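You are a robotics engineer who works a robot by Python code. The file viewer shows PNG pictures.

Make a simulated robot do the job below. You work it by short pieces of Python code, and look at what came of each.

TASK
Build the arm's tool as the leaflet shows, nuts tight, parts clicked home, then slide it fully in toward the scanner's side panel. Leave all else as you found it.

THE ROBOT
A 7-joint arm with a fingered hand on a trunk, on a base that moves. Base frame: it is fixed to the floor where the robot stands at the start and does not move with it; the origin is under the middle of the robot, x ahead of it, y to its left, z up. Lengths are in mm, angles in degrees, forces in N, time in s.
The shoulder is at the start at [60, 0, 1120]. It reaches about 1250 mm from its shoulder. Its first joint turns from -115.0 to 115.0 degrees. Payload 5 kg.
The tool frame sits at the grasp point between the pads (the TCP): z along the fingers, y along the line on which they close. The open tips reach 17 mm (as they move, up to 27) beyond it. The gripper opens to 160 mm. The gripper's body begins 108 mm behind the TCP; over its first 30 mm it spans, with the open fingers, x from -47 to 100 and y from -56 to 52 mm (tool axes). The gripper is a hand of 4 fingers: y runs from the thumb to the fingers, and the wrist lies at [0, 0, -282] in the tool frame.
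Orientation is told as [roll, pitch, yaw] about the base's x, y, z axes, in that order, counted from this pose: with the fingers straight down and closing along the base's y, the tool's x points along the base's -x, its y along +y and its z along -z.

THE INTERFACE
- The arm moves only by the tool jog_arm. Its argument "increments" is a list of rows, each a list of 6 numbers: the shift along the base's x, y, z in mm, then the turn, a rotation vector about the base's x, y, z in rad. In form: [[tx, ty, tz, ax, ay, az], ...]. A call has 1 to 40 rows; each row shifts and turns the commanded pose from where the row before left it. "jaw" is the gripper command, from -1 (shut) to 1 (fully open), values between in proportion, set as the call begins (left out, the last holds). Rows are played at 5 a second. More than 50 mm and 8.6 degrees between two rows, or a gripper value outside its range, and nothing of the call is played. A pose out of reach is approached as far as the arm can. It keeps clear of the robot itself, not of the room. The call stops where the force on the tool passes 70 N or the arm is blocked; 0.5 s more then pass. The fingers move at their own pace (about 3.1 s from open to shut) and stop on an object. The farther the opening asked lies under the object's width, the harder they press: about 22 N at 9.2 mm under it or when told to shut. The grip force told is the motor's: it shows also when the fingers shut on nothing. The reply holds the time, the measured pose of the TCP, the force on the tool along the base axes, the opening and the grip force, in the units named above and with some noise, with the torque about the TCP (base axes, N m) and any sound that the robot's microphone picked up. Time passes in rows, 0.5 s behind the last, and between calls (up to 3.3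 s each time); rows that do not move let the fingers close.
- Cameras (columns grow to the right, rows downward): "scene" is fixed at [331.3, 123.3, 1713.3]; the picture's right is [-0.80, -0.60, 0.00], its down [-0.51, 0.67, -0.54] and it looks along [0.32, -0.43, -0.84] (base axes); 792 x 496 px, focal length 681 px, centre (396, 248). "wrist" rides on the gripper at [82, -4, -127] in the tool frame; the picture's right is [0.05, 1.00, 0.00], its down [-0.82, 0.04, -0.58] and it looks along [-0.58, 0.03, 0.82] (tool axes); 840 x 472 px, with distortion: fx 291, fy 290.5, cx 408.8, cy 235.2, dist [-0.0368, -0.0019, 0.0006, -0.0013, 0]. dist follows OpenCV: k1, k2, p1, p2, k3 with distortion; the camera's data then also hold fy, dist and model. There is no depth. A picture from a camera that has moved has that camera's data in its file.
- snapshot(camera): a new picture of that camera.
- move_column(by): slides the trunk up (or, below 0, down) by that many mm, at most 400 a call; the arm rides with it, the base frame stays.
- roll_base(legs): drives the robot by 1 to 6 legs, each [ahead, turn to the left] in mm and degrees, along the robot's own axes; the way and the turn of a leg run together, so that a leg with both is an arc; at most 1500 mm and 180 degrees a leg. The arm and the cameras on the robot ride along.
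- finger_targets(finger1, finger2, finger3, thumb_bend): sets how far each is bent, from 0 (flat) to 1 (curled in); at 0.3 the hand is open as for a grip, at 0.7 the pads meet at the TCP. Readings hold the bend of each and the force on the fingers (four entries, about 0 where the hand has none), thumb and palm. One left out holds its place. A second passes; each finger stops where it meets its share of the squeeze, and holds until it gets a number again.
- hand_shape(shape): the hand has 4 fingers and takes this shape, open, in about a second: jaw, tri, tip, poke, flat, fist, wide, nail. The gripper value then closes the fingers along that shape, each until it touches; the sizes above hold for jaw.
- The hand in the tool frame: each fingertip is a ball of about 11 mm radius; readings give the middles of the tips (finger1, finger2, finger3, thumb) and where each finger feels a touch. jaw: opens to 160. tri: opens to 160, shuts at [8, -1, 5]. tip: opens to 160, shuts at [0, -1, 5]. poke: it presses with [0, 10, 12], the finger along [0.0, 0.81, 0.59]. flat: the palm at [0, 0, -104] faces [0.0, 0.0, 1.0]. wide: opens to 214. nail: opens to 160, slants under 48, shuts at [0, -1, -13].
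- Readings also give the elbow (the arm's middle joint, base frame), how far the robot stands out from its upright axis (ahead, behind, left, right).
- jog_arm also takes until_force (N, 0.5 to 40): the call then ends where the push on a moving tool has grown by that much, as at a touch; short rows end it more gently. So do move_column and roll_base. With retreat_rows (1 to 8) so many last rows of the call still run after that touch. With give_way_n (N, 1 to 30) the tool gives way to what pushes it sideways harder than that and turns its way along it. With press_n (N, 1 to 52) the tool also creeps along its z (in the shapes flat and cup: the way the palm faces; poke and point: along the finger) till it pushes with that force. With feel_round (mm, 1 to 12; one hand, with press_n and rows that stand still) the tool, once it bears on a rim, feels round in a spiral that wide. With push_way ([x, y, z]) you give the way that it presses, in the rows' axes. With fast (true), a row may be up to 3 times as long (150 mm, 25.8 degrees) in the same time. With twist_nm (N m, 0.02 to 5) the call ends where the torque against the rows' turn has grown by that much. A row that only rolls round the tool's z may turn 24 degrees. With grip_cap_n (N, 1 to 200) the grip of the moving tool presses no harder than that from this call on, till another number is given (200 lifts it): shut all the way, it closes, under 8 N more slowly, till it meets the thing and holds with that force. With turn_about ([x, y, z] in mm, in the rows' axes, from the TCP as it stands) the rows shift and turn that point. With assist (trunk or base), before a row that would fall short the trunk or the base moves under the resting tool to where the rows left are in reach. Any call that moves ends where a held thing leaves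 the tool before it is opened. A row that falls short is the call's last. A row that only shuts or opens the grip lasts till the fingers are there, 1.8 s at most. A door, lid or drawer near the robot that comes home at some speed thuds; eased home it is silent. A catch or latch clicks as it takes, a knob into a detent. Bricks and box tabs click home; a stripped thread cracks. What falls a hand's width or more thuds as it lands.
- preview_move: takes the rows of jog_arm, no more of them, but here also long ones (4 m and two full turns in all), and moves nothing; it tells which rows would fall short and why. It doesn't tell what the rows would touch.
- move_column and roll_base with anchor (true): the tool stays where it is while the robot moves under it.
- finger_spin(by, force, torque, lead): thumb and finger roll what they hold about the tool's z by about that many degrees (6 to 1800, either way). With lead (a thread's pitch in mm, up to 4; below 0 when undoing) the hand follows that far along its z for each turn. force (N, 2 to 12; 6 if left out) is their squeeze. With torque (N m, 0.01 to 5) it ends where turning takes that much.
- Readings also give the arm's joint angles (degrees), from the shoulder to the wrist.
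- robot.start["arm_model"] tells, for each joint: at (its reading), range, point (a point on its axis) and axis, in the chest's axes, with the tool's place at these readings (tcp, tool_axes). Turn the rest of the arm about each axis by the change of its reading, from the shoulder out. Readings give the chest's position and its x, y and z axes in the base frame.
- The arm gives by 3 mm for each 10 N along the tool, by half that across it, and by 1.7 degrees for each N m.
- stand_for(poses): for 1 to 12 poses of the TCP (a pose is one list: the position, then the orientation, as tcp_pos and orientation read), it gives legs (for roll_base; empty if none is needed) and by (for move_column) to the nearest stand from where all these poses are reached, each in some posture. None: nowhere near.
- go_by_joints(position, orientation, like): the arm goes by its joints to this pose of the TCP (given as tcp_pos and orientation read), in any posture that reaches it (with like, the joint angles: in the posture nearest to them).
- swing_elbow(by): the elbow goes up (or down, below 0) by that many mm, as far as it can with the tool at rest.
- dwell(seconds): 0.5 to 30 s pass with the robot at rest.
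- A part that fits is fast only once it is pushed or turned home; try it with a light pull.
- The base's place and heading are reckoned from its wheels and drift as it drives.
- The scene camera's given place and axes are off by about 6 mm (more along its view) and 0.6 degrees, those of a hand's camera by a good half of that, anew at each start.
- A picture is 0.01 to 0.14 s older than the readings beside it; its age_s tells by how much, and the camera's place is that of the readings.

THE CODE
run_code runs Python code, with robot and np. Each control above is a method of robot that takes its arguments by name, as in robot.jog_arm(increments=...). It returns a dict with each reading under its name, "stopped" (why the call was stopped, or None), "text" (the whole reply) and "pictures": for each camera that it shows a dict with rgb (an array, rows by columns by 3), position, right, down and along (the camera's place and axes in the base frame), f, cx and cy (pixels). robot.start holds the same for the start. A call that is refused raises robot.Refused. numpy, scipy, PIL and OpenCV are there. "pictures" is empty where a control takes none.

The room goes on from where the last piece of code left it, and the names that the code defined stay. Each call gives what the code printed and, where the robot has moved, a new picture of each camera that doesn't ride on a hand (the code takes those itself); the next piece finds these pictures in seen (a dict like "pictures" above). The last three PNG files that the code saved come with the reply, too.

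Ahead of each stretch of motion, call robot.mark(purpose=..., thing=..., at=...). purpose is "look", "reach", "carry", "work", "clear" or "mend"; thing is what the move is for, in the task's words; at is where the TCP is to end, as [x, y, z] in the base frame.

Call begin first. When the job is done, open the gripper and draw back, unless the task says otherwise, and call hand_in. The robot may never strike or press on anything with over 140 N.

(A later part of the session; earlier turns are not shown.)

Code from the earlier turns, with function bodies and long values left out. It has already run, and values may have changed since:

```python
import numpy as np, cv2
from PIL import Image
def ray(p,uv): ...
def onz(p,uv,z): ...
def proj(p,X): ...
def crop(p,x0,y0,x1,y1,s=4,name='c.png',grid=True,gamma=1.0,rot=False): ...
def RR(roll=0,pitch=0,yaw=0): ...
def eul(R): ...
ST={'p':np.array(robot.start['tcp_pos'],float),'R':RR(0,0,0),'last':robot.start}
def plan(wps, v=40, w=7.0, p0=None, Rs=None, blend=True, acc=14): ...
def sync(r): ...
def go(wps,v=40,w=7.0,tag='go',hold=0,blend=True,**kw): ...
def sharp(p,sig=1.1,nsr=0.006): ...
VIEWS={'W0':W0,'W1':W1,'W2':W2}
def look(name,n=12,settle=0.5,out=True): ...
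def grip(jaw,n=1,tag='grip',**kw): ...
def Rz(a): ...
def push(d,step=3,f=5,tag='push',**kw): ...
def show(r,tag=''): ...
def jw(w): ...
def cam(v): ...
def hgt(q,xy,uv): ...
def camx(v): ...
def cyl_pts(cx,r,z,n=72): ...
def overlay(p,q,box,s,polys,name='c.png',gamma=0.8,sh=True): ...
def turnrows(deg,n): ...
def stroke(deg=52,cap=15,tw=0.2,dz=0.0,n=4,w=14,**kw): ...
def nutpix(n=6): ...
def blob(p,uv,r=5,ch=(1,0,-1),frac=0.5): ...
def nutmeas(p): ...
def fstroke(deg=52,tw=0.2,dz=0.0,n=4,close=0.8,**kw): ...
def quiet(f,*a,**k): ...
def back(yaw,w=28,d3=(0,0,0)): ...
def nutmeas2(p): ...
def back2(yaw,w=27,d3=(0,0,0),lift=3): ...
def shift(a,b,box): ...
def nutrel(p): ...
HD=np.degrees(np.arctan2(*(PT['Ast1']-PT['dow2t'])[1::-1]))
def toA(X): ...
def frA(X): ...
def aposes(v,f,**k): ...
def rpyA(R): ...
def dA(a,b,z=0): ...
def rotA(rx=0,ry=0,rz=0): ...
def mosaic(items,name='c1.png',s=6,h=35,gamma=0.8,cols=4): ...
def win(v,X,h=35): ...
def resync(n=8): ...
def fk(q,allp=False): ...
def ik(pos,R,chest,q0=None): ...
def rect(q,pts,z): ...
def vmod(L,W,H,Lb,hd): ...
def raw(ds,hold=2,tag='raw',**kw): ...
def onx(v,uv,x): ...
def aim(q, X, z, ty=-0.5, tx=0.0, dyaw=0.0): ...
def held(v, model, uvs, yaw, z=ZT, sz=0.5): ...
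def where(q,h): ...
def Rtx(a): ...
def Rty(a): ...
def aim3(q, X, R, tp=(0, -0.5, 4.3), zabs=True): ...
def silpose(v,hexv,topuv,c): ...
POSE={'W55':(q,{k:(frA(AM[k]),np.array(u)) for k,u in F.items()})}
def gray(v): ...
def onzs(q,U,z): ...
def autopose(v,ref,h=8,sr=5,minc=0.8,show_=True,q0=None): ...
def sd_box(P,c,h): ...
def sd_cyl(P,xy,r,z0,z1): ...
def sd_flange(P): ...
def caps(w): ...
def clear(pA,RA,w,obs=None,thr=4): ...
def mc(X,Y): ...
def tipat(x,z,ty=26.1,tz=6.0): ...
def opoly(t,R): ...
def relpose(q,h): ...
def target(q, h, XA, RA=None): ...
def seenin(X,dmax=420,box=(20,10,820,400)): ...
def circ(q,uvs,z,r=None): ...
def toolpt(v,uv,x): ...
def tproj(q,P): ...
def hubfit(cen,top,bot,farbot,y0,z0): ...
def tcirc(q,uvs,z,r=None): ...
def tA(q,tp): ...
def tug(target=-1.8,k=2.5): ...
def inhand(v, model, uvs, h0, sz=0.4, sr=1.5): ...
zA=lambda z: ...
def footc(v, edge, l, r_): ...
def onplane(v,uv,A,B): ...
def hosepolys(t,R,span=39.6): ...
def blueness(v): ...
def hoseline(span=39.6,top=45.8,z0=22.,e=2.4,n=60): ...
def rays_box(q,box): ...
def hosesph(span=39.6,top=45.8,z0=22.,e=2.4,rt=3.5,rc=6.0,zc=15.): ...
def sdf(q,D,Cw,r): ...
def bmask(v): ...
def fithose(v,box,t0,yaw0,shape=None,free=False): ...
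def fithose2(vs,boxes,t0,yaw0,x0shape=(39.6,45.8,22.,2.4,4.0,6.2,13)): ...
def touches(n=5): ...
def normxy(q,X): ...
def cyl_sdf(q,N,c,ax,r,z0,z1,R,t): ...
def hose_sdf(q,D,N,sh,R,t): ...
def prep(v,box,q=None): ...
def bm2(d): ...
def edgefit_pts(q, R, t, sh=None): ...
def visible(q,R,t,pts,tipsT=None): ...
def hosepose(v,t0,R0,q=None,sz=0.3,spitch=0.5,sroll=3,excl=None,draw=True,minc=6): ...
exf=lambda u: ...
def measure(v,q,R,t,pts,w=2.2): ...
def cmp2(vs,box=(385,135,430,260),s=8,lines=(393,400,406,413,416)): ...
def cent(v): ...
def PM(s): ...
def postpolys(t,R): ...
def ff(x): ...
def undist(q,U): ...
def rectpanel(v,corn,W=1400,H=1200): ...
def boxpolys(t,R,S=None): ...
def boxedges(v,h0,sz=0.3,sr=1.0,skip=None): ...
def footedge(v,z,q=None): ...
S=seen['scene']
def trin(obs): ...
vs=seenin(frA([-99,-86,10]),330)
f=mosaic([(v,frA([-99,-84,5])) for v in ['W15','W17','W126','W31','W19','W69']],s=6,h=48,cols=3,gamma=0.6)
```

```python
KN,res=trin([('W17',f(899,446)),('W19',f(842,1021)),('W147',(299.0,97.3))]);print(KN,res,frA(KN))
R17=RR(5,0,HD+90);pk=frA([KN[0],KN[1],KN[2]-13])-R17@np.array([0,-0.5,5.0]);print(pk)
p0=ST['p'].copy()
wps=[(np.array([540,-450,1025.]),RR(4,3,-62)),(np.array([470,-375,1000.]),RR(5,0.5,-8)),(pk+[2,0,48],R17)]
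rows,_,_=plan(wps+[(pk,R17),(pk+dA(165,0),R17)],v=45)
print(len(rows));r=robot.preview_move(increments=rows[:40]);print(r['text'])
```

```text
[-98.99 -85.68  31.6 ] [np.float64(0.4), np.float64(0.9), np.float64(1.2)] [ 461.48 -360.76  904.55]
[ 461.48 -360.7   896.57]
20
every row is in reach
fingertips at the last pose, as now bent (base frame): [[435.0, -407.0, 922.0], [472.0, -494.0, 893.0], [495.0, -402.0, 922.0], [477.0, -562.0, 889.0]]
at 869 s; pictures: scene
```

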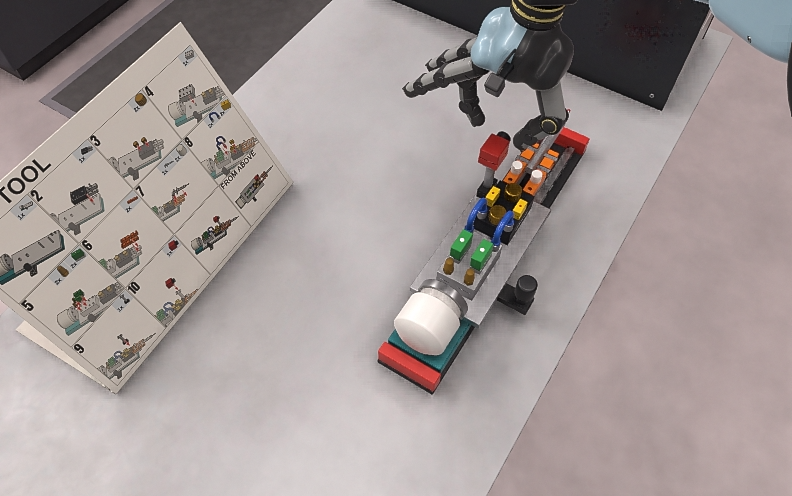

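```python
R17=RR(5,-4,HD+90);pk=frA([KN[0],KN[1],KN[2]-13])-R17@np.array([0,-0.5,5.0])
robot.mark(purpose='reach',thing='knob of the slide',at=list(map(float,pk)))
wps=[(np.array([540,-450,1028.]),RR(4,2,-60)),(np.array([468,-372,1000.]),RR(5,-3.5,-4)),(pk+[2,0,46],R17)]
r=go(wps,v=40,w=7.5,hold=1,jaw=jw(42))
look('W195')
q=cam('W195');print(q['T'],eul(q['TR']))
th=np.linspace(0,2*np.pi,40)
overlay(VIEWS['W195'],q,(345,135,465,260),7,[(np.array([frA(KN+[12*np.cos(t),12*np.sin(t),0]) for t in th]),(255,0,0))],gamma=0.7)
```

```text
go t 872.5 pos [462.2, -362.9, 939.6] ori [5.1, -3.9, 4.3] F [-0.2, 0.9, 0.6] T [0.02, 0.02, -0.01] w 41.9 g 0.1
   err [-0.93 -2.18 -2.96] q [63.1, 26.9, 24.6, 116.7, -7.0, 39.7, -130.1]
W195 tcp [462.2, -362.8, 939.8] [5.1, -3.9, 4.3] camtcp [ 462.66 -363.34  939.68] [ 5.29 -3.75  4.21] w 41.9 F [-0.5, 0.1, 0.3]
[ 462.41 -363.04  939.9 ] [ 5.21 -3.81  4.24]
at 873 s; pictures: scene, w.png, c.png
```

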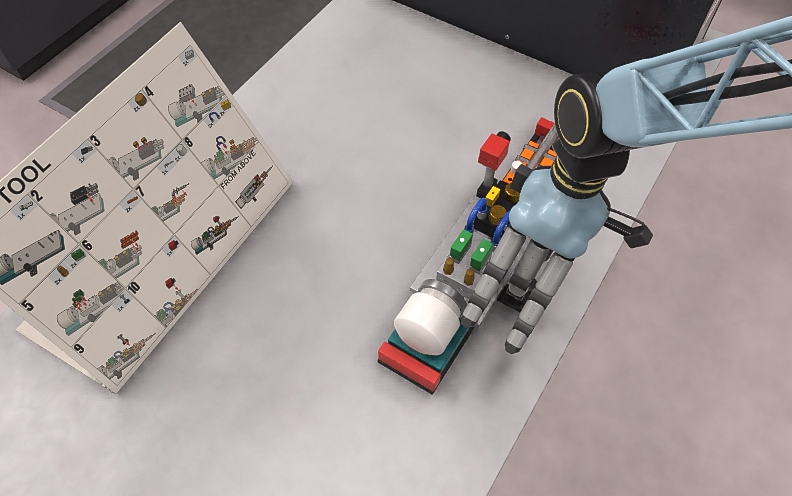

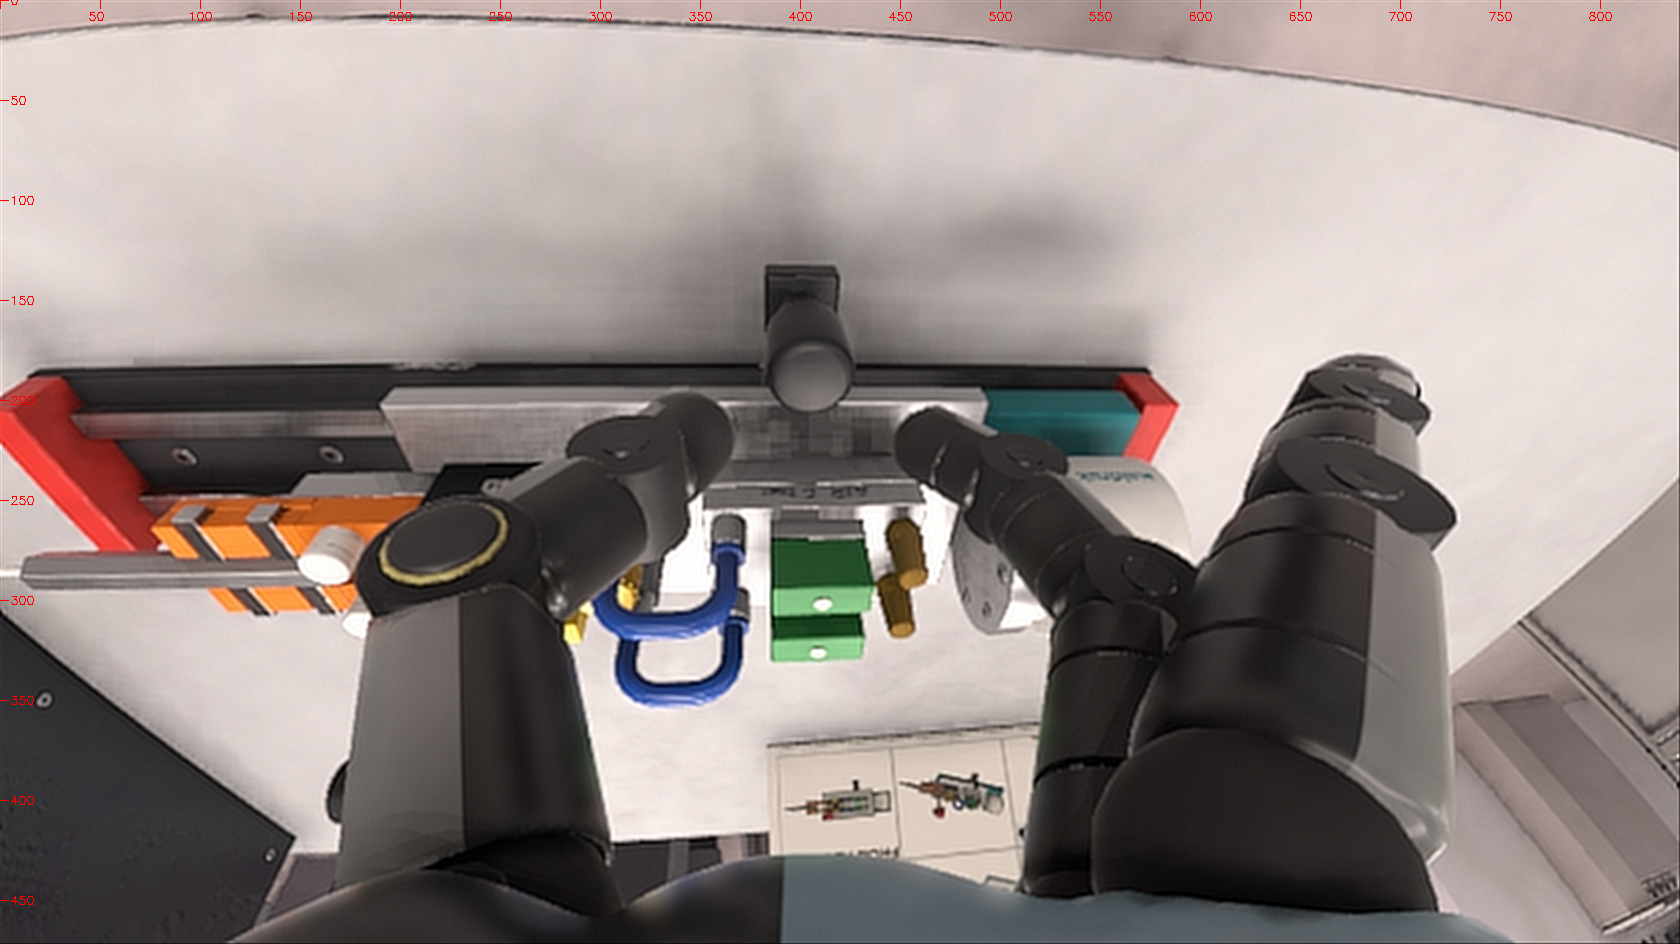

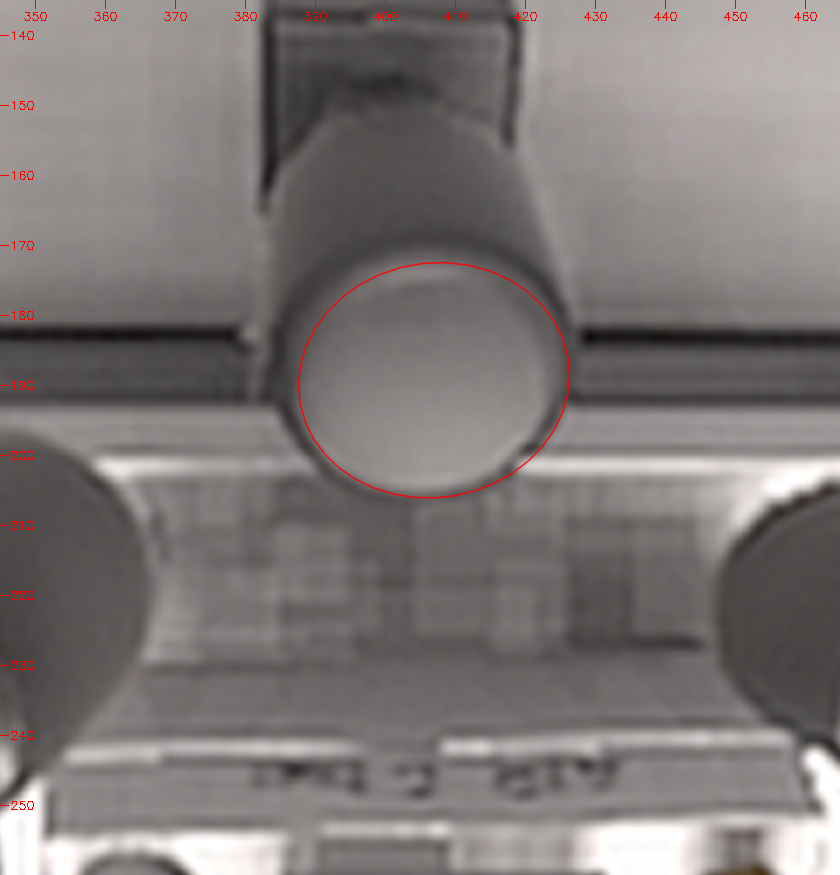

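```python
K=onz(q,(405.2,189.0),frA(KN)[2]);print(toA(K))
p=aim3(q,K-[0,0,13],q['TR'],(0,-0.3,5.0));print(p-ST['p'])
crop(sharp(VIEWS['W195']),60,215,520,365,4,'c2.png',gamma=0.8,rot=True,grid=False)
r=go([(p,None)],v=30,jaw=jw(36),hold=1)
look('W196')
q=cam('W196');print(q['T'],ST['last']['finger forces'])
overlay(VIEWS['W196'],q,(345,155,465,275),7,[(np.array([K+[13*np.cos(t),13*np.sin(t),0] for t in th]),(255,0,0))],gamma=0.7)
```

```text
[-97.83 -86.35  31.6 ]
[ -1.82   0.9  -43.36]
go t 874.1 pos [461.1, -362.0, 898.0] ori [5.2, -3.8, 4.4] F [0.5, 0.0, -0.2] T [-0.02, -0.02, 0.01] w 36.9 g 0.0
   err [-0.21 -2.17 -1.2 ] q [61.9, 30.6, 23.1, 117.8, -8.9, 35.2, -128.9]
W196 tcp [461.1, -362.1, 898.1] [5.2, -3.8, 4.3] camtcp [ 460.85 -362.35  895.84] [ 5.36 -3.65  4.17] w 36.6 F [-0.4, 0.6, 0.9]
[ 460.99 -362.21  897.88] [0.0, 0.1, 0.1, 0.0, 0.0, 0.1]
at 875 s; pictures: scene, c2.png, w.png, c.png
```

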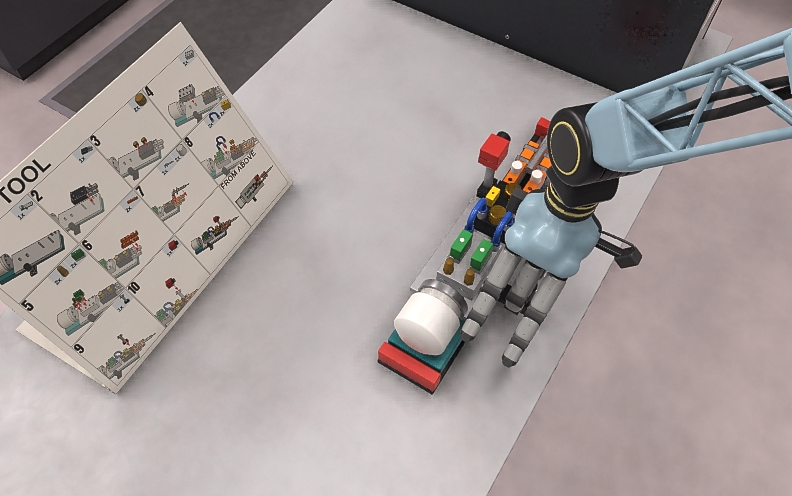

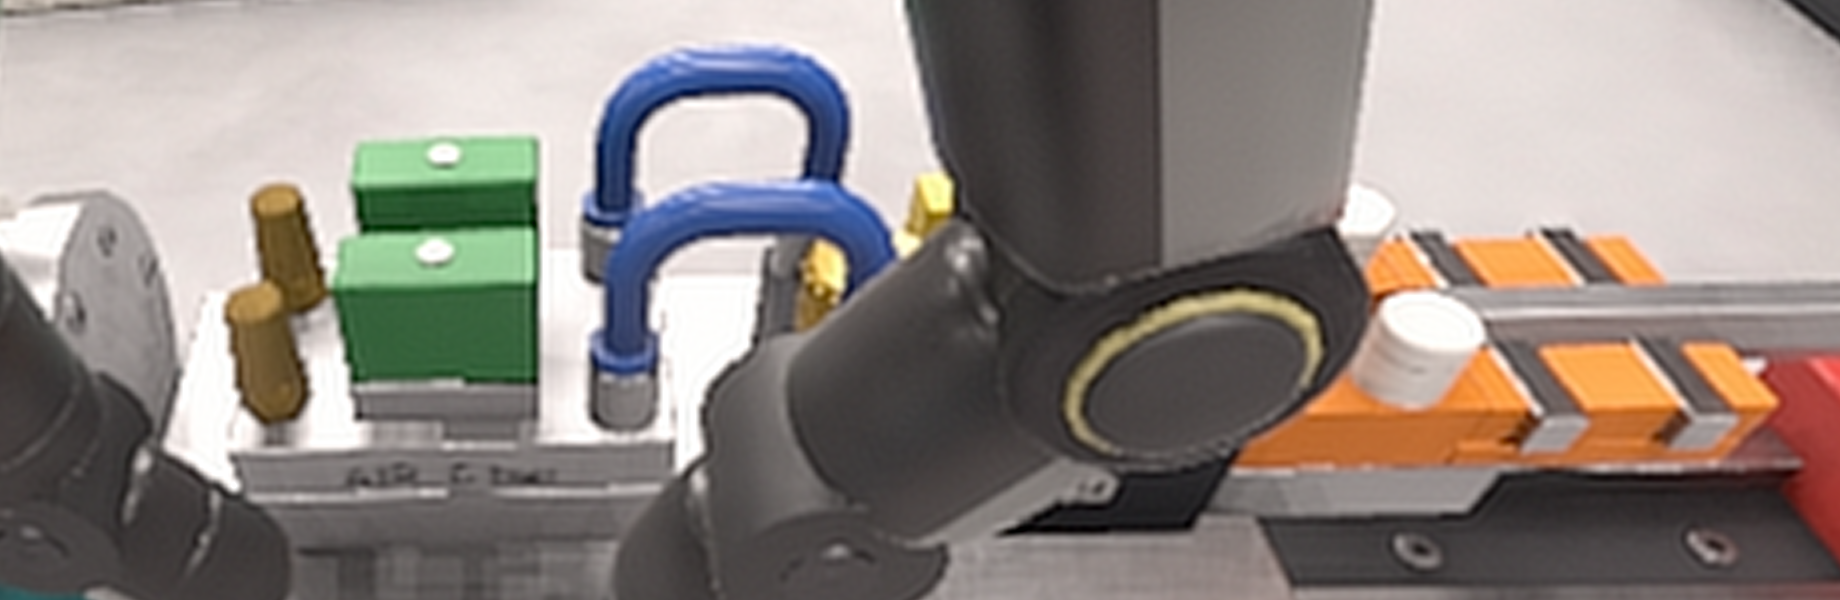

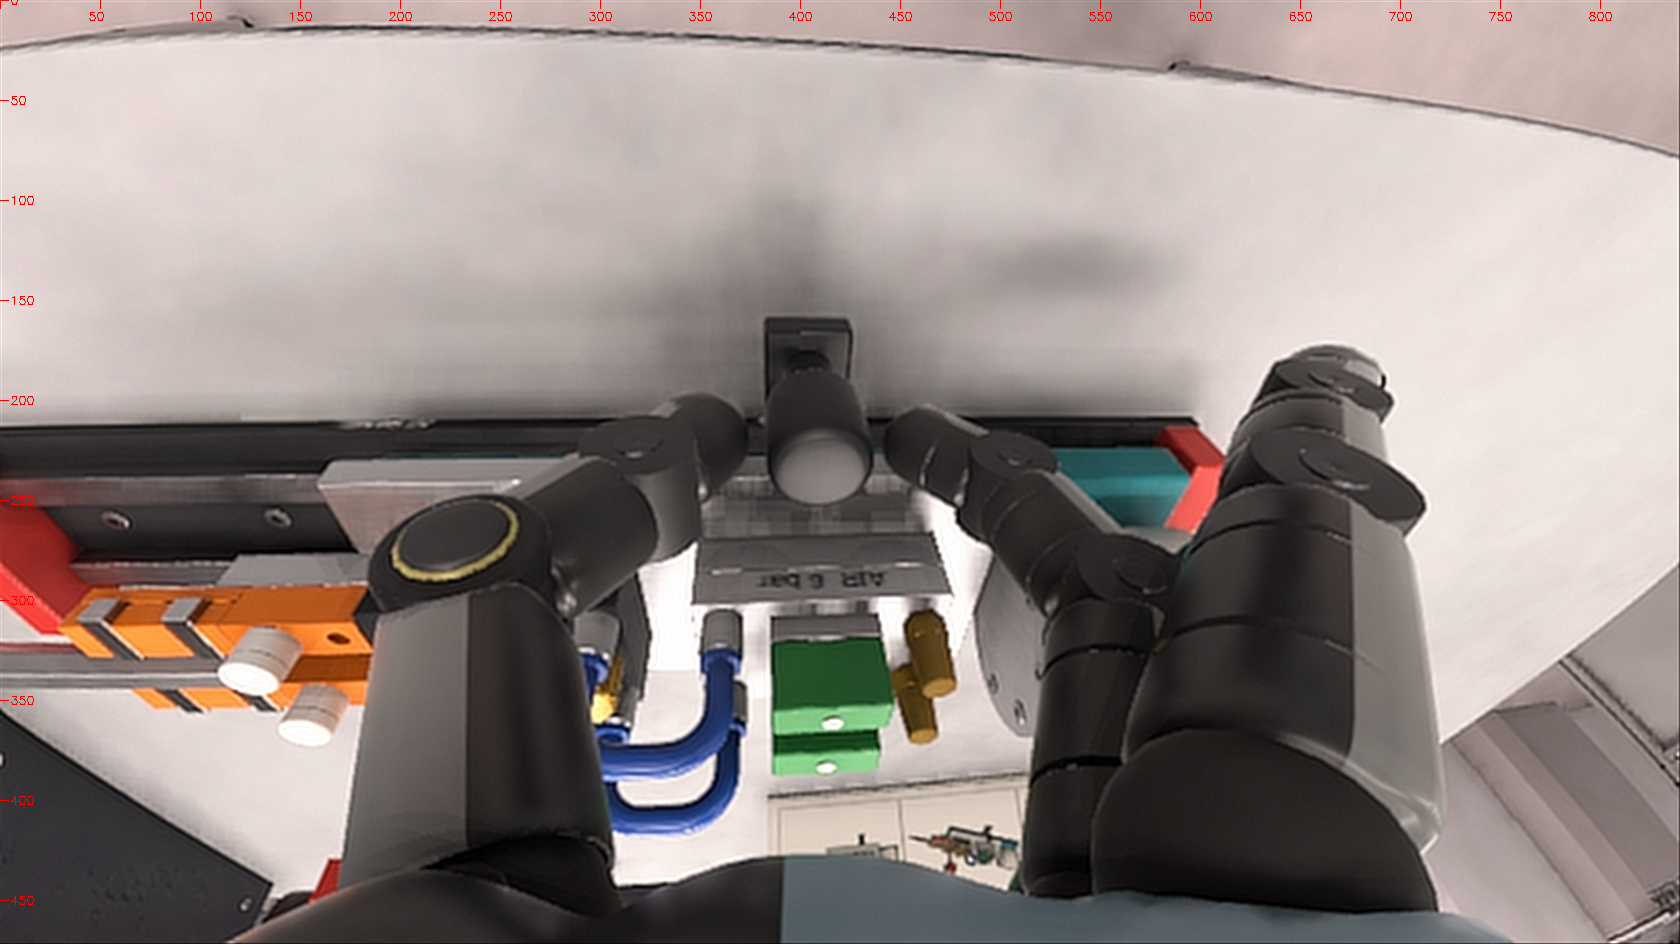

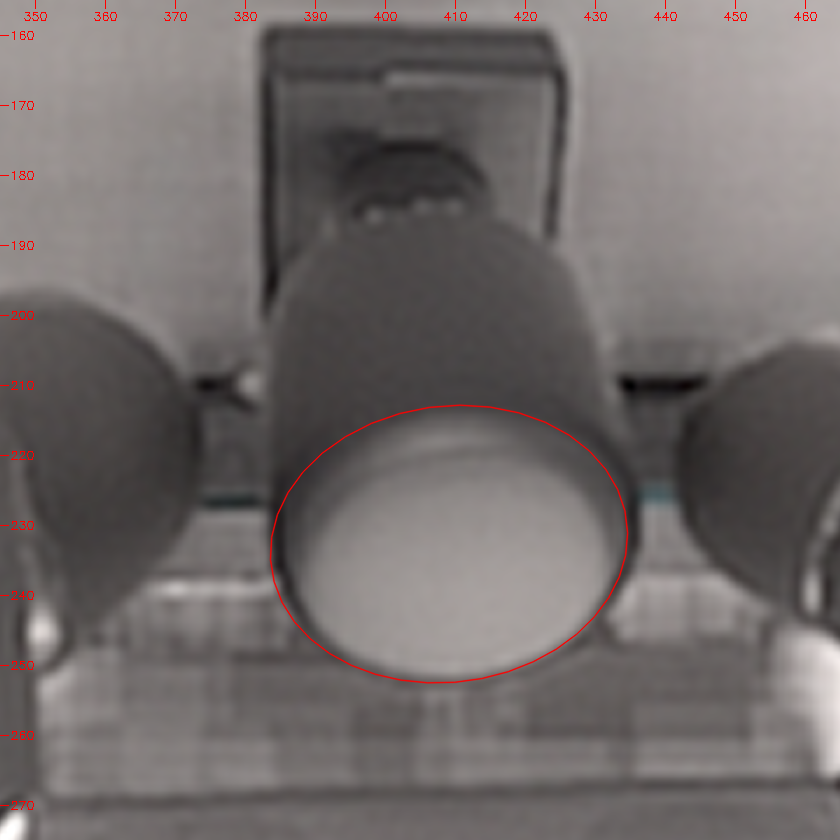

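```python
r=grip(-1,n=1,grip_cap_n=200)
P_start=np.array(r['tcp_pos'])
robot.mark(purpose='work',thing='slide carriage with the tool',at=list(map(float,P_start+dA(161,0))))
steps=[1.5,3,4.5]+[5]*27+[4]
r=robot.jog_arm(increments=[list(map(float,dA(s_,0)))+[0.,0.,0.] for s_ in steps],until_force=18);show(r,'slide')
if r['stopped']: sync(r)
else: ST['p']=ST['p']+dA(sum(steps),0)
print((np.array(r['tcp_pos'])-P_start)@Rz(HD),r['fingertips'],r['finger forces'])
look('W197')
```

```text
grip t 876.8 pos [461.4, -361.6, 897.9] ori [5.2, -3.8, 4.2] F [-2.3, 1.0, -0.7] T [0.01, 0.02, 0.01] w 22.8 g 22.1
   >> mean force: [-0.3, 0.24, 0.39] | touch: [-, [0.4, 13.0, 5.2], -, [0.7, -14.4, 4.9]]
   tips [[30.4, 99.9, 2.8], [0.0, 21.3, 6.8], [-30.2, 99.2, 2.9], [0.1, -23.2, 2.7]] ff [0.1, 20.0, 0.0, 0.1, 18.2, 0.1]
slide t 883.4 pos [472.7, -506.9, 897.8] ori [5.4, -3.9, 4.4] F [-0.9, 4.4, -0.4] T [0.02, 0.03, -0.01] w 22.2 g 22.1
   >> touch: [-, [0.8, 15.0, 6.2], -, [1.2, -11.4, 4.5]]
[145.74  -0.39  -0.1 ] [[29.9, 93.8, 5.5], [0.2, 21.8, 6.3], [-29.7, 94.9, 4.6], [0.5, -20.8, 2.7]] [0.0, 21.3, 0.0, 0.0, 16.9, 0.1]
W197 tcp [472.7, -506.9, 897.8] [5.3, -4.0, 4.4] camtcp [ 473.39 -507.49  897.66] [ 5.39 -3.84  4.34] w 22.2 F [-1.9, 4.3, 0.1]
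at 884 s; pictures: scene, w.png
```

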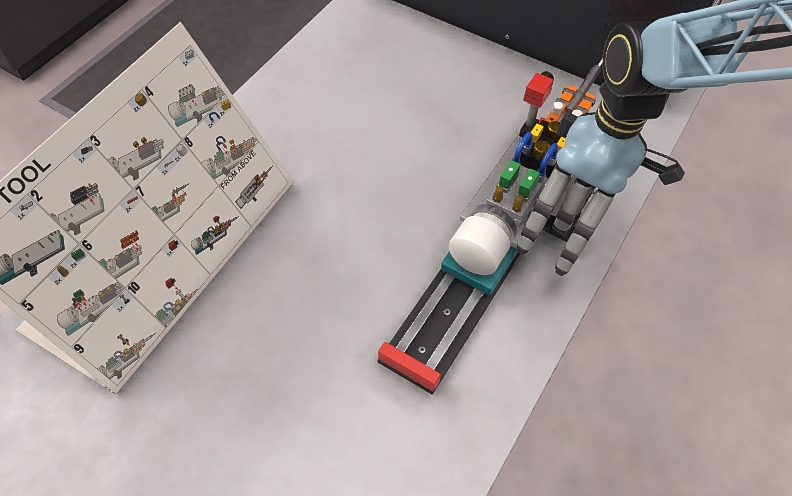

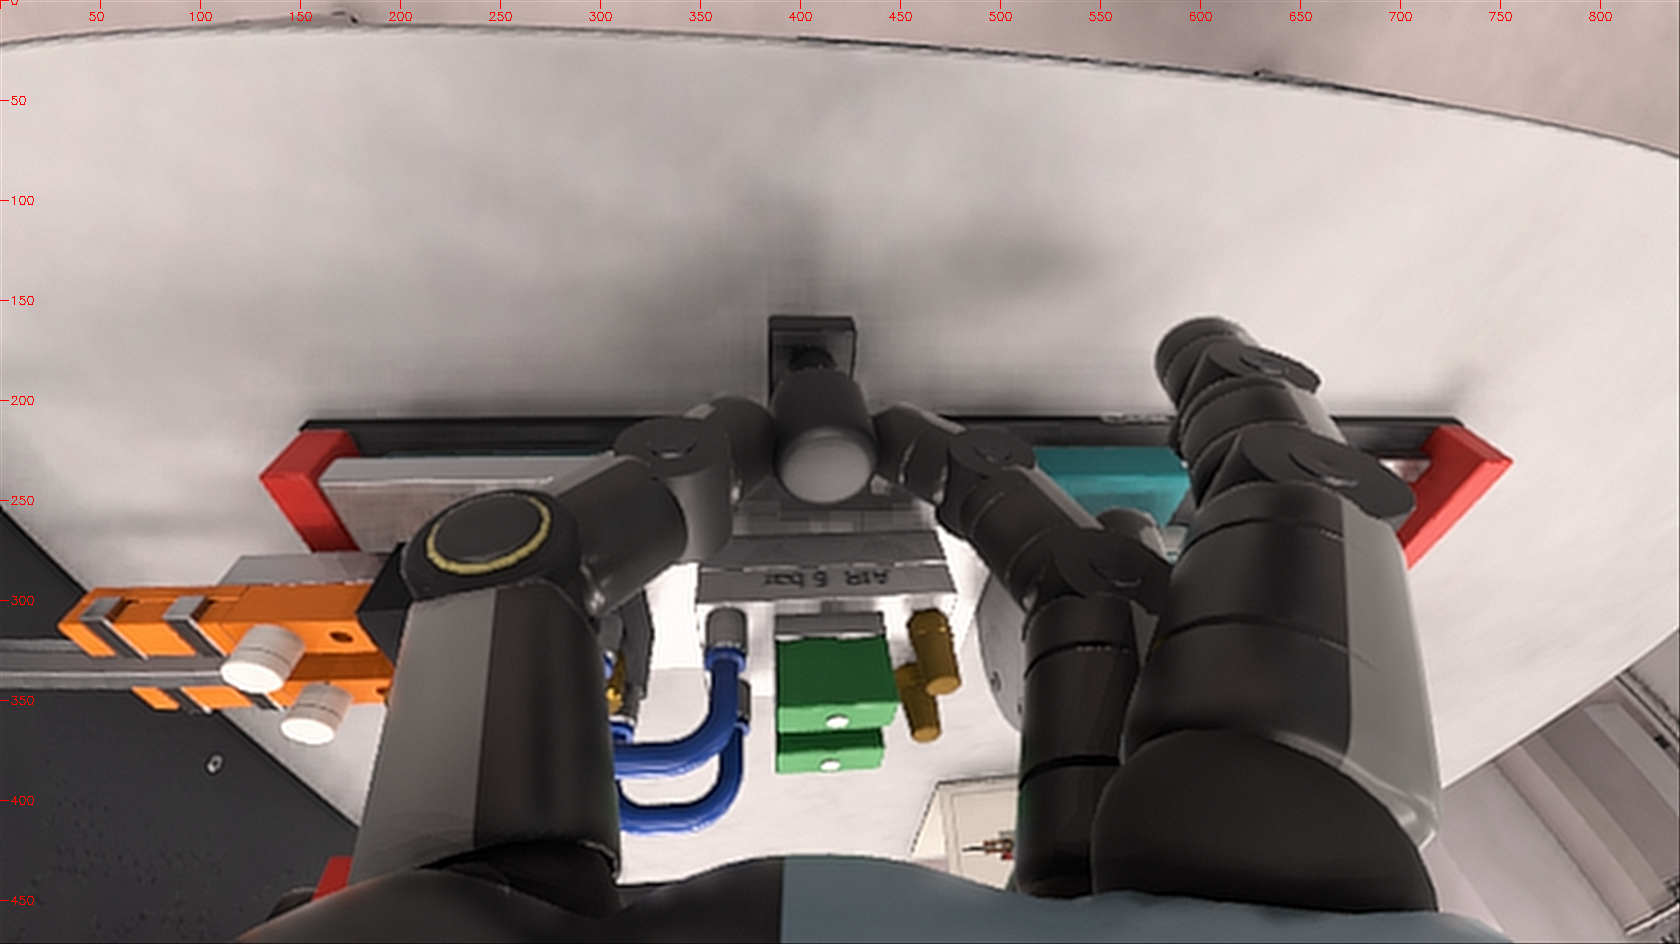

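```python
r=push(dA(32,0),step=1.6,f=7)
print((np.array(r['tcp_pos'])-P_start)@Rz(HD))
look('W198')
print(ST['last']['text'][:330])
crop(sharp(VIEWS['W198']),120,195,240,290,8,'c.png',gamma=0.7)
```

```text
push t 886.7 pos [474.5, -522.5, 897.5] ori [5.2, -3.9, 4.4] F [-1.3, 3.6, 0.4] T [0.02, 0.02, 0.02] w 22.5 g 21.7
   >> touch: [-, [0.9, 15.5, 6.7], -, [0.8, -12.7, 3.9]] | heard: click | stopped in row 11: the force on the tool changed by as much as was asked; the commanded pose now lies on the row's line, as far along as the tool got
[161.43   0.15  -0.4 ]
W198 tcp [474.5, -522.5, 897.5] [5.2, -3.9, 4.4] camtcp [ 474.49 -521.4   896.75] [ 5.24 -3.93  4.34] w 22.5 F [-0.9, 2.5, -0.7]
clock: 887.2
tcp_pos: [474.5, -522.5, 897.5]
orientation: [5.2, -3.9, 4.4]
force: [-0.9, 2.5, -0.7]
mean force: [-0.27, 3.13, -0.46]
torque: [0.02, -0.03, 0.02]
gripper_width: 22.5
grip_force: 21.5
shape: tip
bend: [0.27, 0.64, 0.27, 0.65]
finger forces: [0.1, 20.8, 0.1, 0.0, 18.0, 0.0]
fingertips: [[29.9, 93.8, 5.5], [0.2, 21.8
at 887 s; pictures: scene, w.png, c.png
```

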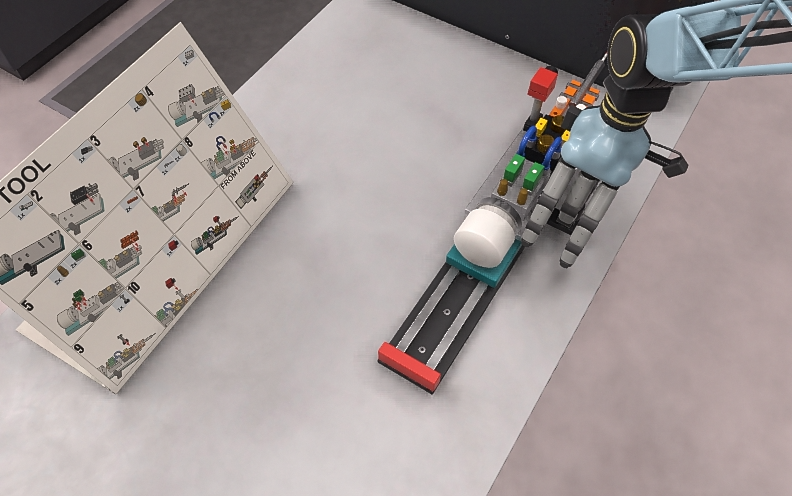

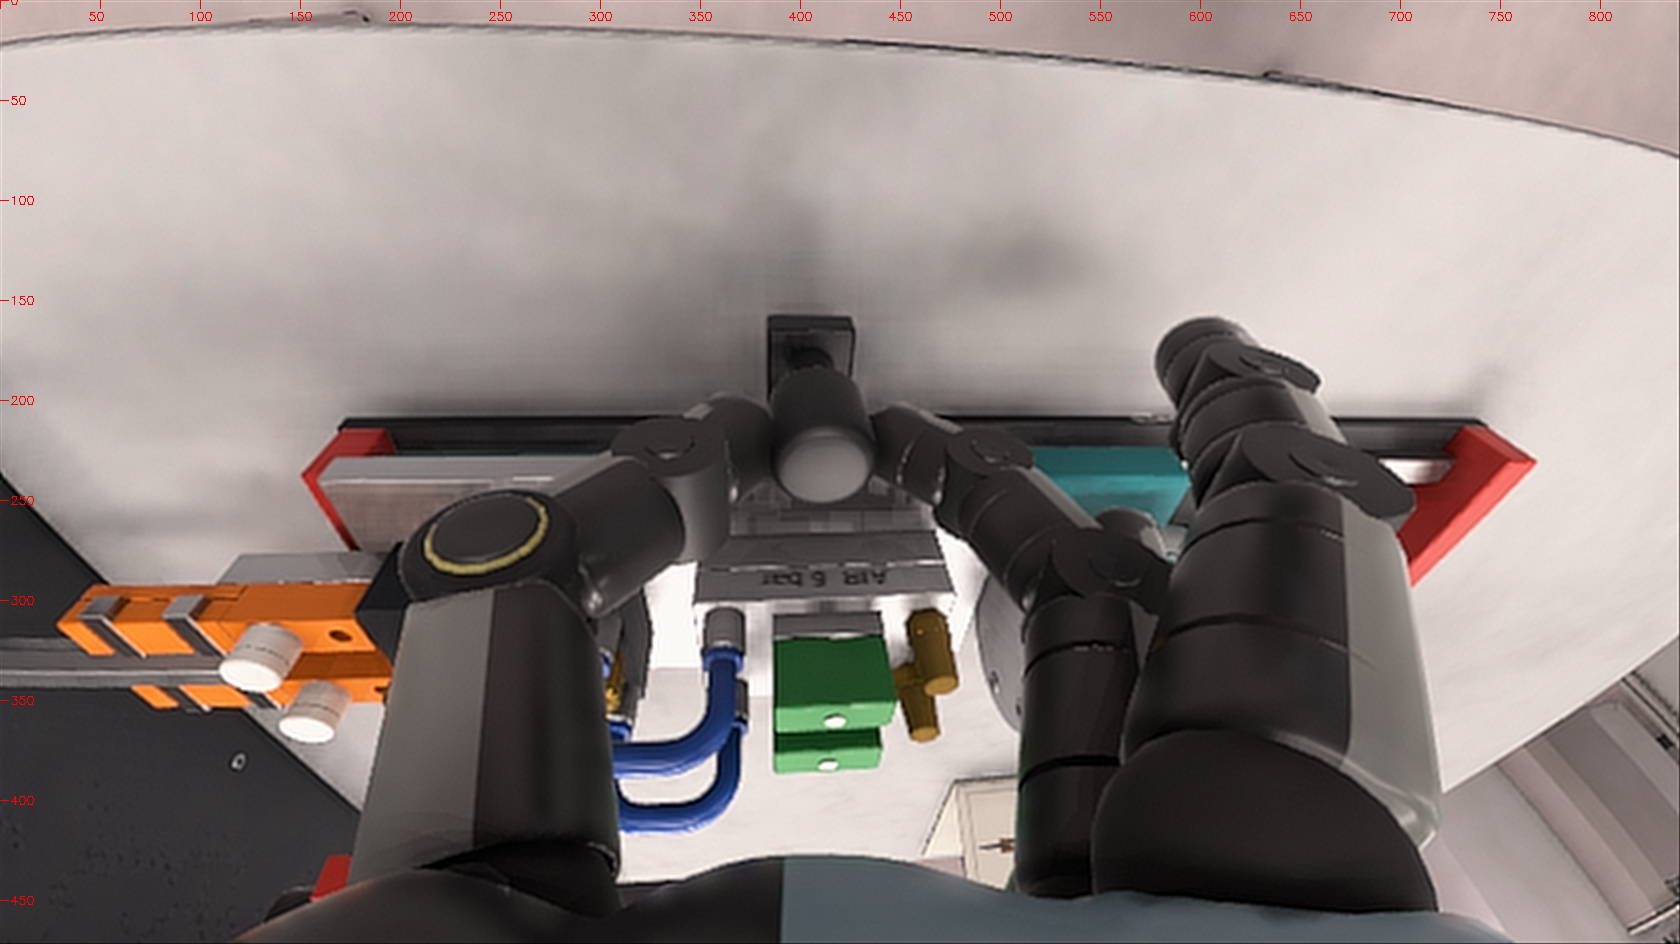

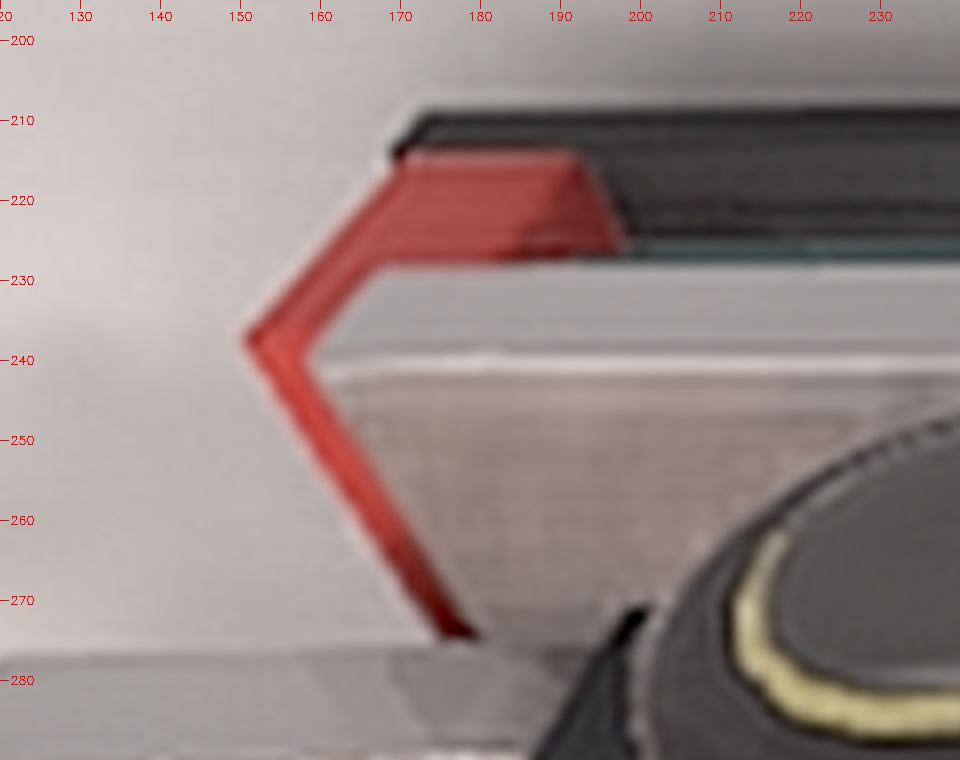

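```python
def stopgap(v):
    a=VIEWS[v]['rgb'].astype(float);red=a[...,0]-a[...,1]
    p1=red[232,140:175];x1=140+np.interp(p1.max()/2,p1[:np.argmax(p1)+1],np.arange(np.argmax(p1)+1))
    g_=a[...,1];p2=g_[234,155:175];i=np.argmax(np.diff(p2));lo,hi=p2[max(i-2,0)],p2[i+3];x2=155+i-2+np.interp((lo+hi)/2,p2[i-2:i+4],np.arange(6))
    return x1,x2,x2-x1
print(stopgap('W198'))
r=raw([dA(1.2,0)]*3,hold=3)
print((np.array(r['tcp_pos'])-P_start)@Rz(HD))
look('W199',settle=0,out=False);print(stopgap('W199'))
```

```text
(np.float64(154.44776178718143), np.float64(162.50899275185486), np.float64(8.061230964673427))
raw t 888.5 pos [475.5, -521.4, 897.8] ori [5.4, -3.9, 4.4] F [-2.5, 10.3, -0.4] T [0.06, -0.02, 0.02] w 22.5 g 21.9
   >> mean force: [-1.76, 10.05, -0.19] | touch: [-, [1.4, 15.5, 6.2], -, [1.5, -12.0, 3.8]]
[160.42   1.24  -0.1 ]
W199 tcp [475.5, -521.4, 897.8] [5.4, -3.9, 4.4] camtcp [ 475.38 -522.77  897.06] [ 5.53 -3.82  4.41] w 22.5 F [-2.5, 10.3, -0.4]
(np.float64(154.78826530016448), np.float64(163.34782608695653), np.float64(8.559560786792048))
at 889 s; pictures: scene
```

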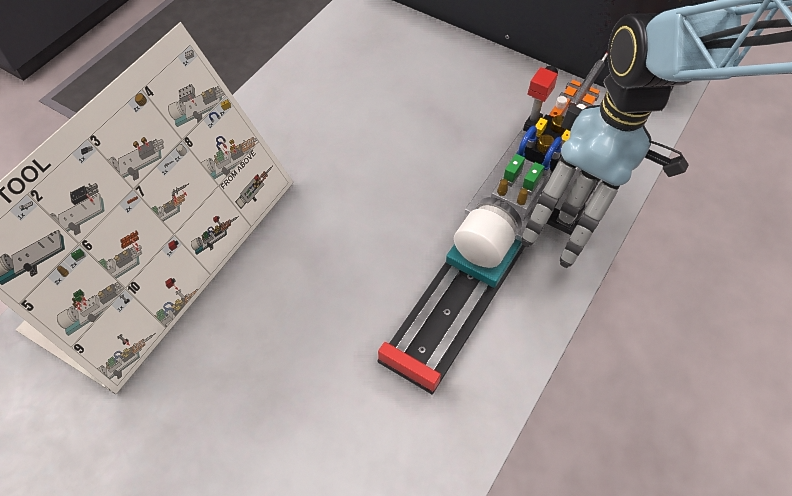

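```python
q=cam('W199')
def onb(q,u,b):
    o,d=ray(q,u);oa=toA(o);da=d@Rz(HD);return oa+da*(b-oa[1])/da[1]
crop(sharp(VIEWS['W199']),165,203,215,238,18,'c.png',gamma=0.6)
q6=cam('W196');crop(sharp(VIEWS['W196']),160,215,230,240,14,'c2.png',gamma=0.6)
print('stop rear bottom corner',onb(q,(193,213.8),-44))
for u in [(198,225),(190,226.5),(186,227.5)]: print(u,onb(q,u,-39))
print('plate front',onb(q,(167.7,228),-55.3),'at start',onb(q6,(165.5,230.5),-55.3))
```

```text
stop rear bottom corner [218.68 -44.   -45.29]
(198, 225) [213.49 -39.   -37.71]
(190, 226.5) [218.53 -39.   -35.97]
(186, 227.5) [220.88 -39.   -34.81]
plate front [215.69 -55.3  -13.44] at start [ 57.99 -55.3  -13.16]
at 889 s; pictures: c.png, c2.png
```

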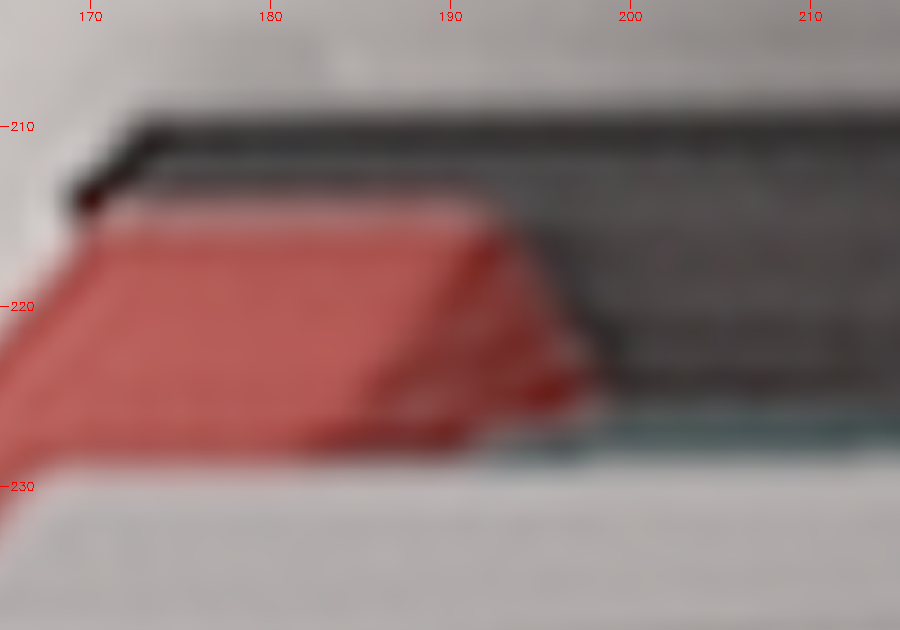

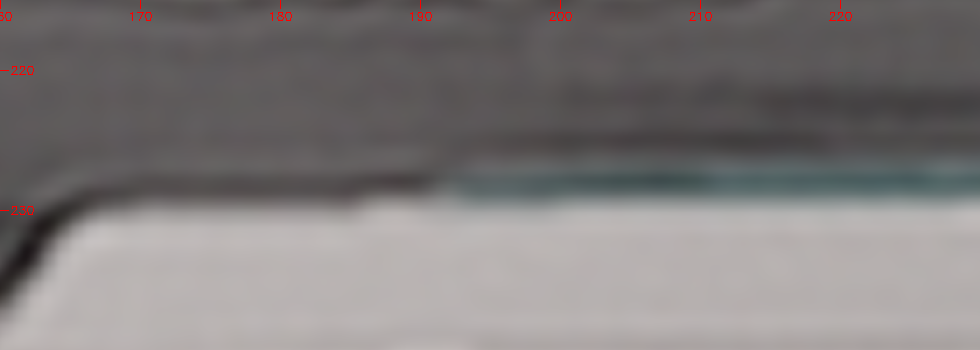

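```python
r=raw([dA(1.4,-0.2)]*2,hold=3)
print((np.array(r['tcp_pos'])-P_start)@Rz(HD))
look('W200',settle=0,out=False);print(stopgap('W200'))
ims=[crop(sharp(VIEWS[v]),145,203,215,250,8,None,gamma=0.6) for v in ('W198','W199','W200')]
Image.fromarray(np.concatenate(ims,1)).save('c.png')
```

```text
raw t 889.6 pos [476.1, -523.9, 896.7] ori [5.5, -4.0, 4.4] F [-2.8, 14.0, 0.4] T [0.16, -0.01, 0.03] w 22.7 g 21.8
   >> mean force: [-2.35, 13.7, 0.07] | touch: [-, [0.8, 17.1, 5.0], -, [0.7, -9.7, 4.5]]
[162.96   1.63  -1.2 ]
W200 tcp [476.1, -523.9, 896.7] [5.5, -4.0, 4.4] camtcp [ 474.3  -523.05  897.79] [ 5.77 -3.79  4.35] w 22.7 F [-2.8, 14.0, 0.4]
(np.float64(156.17061608906735), np.float64(164.6353791738306), np.float64(8.464763084763234))
at 890 s; pictures: scene, c.png
```

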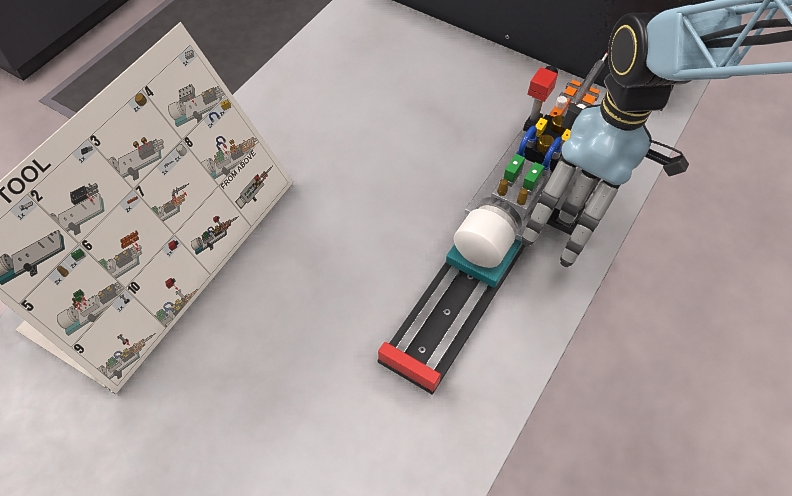

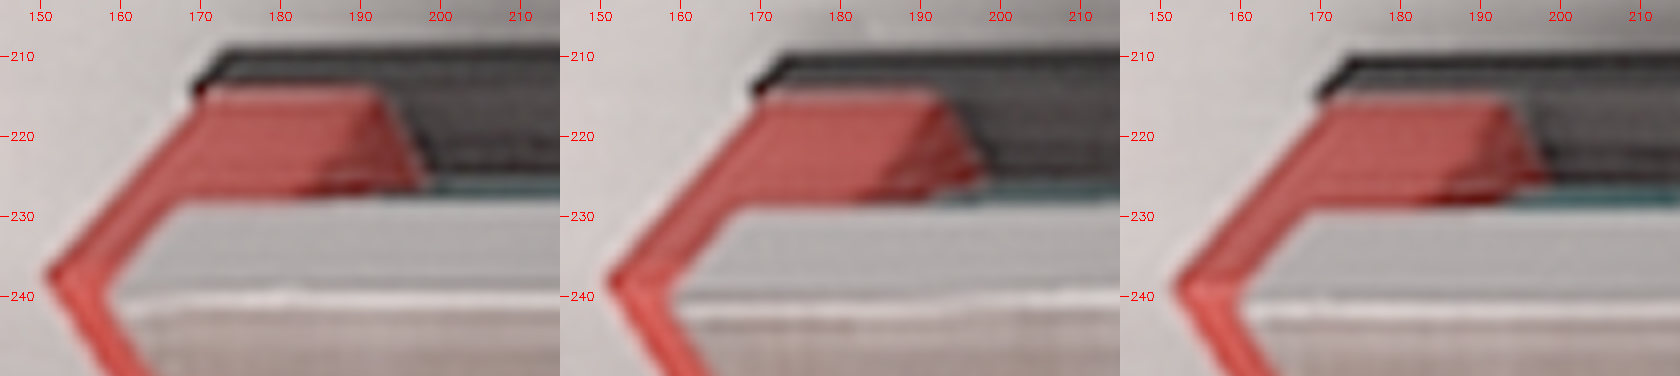

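```python
robot.mark(purpose='clear',thing='knob of the slide',at=[400,-330,1080])
r=raw([dA(-2.5,0),dA(-2.5,0),dA(-1.0,0)],hold=1,jaw=jw(48))
print(r['fingertips'],r['finger forces'])
p0=ST['p'].copy()
r=go([(p0+[-2,0,45],None),(p0+[-35,25,115],None),(np.array([395,-330,1085.]),RR(3,-2,-25))],v=40,hold=1)
r=grip(1,n=1)
look('W201')
print(ST['last']['text'][:200])
```

```text
raw t 890.9 pos [474.5, -524.9, 900.0] ori [5.1, -4.1, 4.3] F [0.3, -0.6, 0.0] T [0.02, -0.03, 0.01] w 47.8 g 0.1
[[29.8, 111.7, -4.8], [-0.4, 34.7, 5.7], [-29.9, 117.0, -7.5], [0.1, -34.9, 3.7]] [0.1, 0.0, 0.0, 0.0, 0.0, 0.1]
go t 893.6 pos [394.0, -330.9, 1086.0] ori [3.1, -2.1, -25.2] F [0.1, 0.4, -0.5] T [-0.02, 0.01, 0.02] w 48.4 g 0.1
   err [-1.  -0.9  1. ] q [65.8, 6.4, 23.2, 121.6, 1.5, 51.5, -108.7]
grip t 895.7 pos [394.0, -331.1, 1085.9] ori [3.2, -2.2, -25.1] F [0.4, -0.7, 0.3] T [-0.02, 0.0, 0.01] w 160.0 g 0.0
   >> mean force: [0.1, 0.0, 0.07]
   tips [[30.1, 123.7, -14.2], [1.0, 89.8, 8.3], [-29.4, 123.1, -13.1], [-0.1, -91.8, 5.2]] ff [0.0, 0.1, 0.0, 0.1, 0.0, 0.0]
W201 tcp [394.0, -331.1, 1085.9] [3.2, -2.2, -25.1] camtcp [ 394.15 -330.66 1084.91] [  3.19  -1.97 -25.19] w 160.0 F [-0.3, -0.7, 0.5]
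clock: 896.2
tcp_pos: [394.0, -331.1, 1085.9]
orientation: [3.2, -2.2, -25.1]
force: [-0.3, -0.7, 0.5]
mean force: [0.28, 0.05, 0.0]
torque: [0.04, -0.03, 0.05]
gripper_width: 160.0
grip_force: 0.0
sh
at 896 s; pictures: scene, w.png
```

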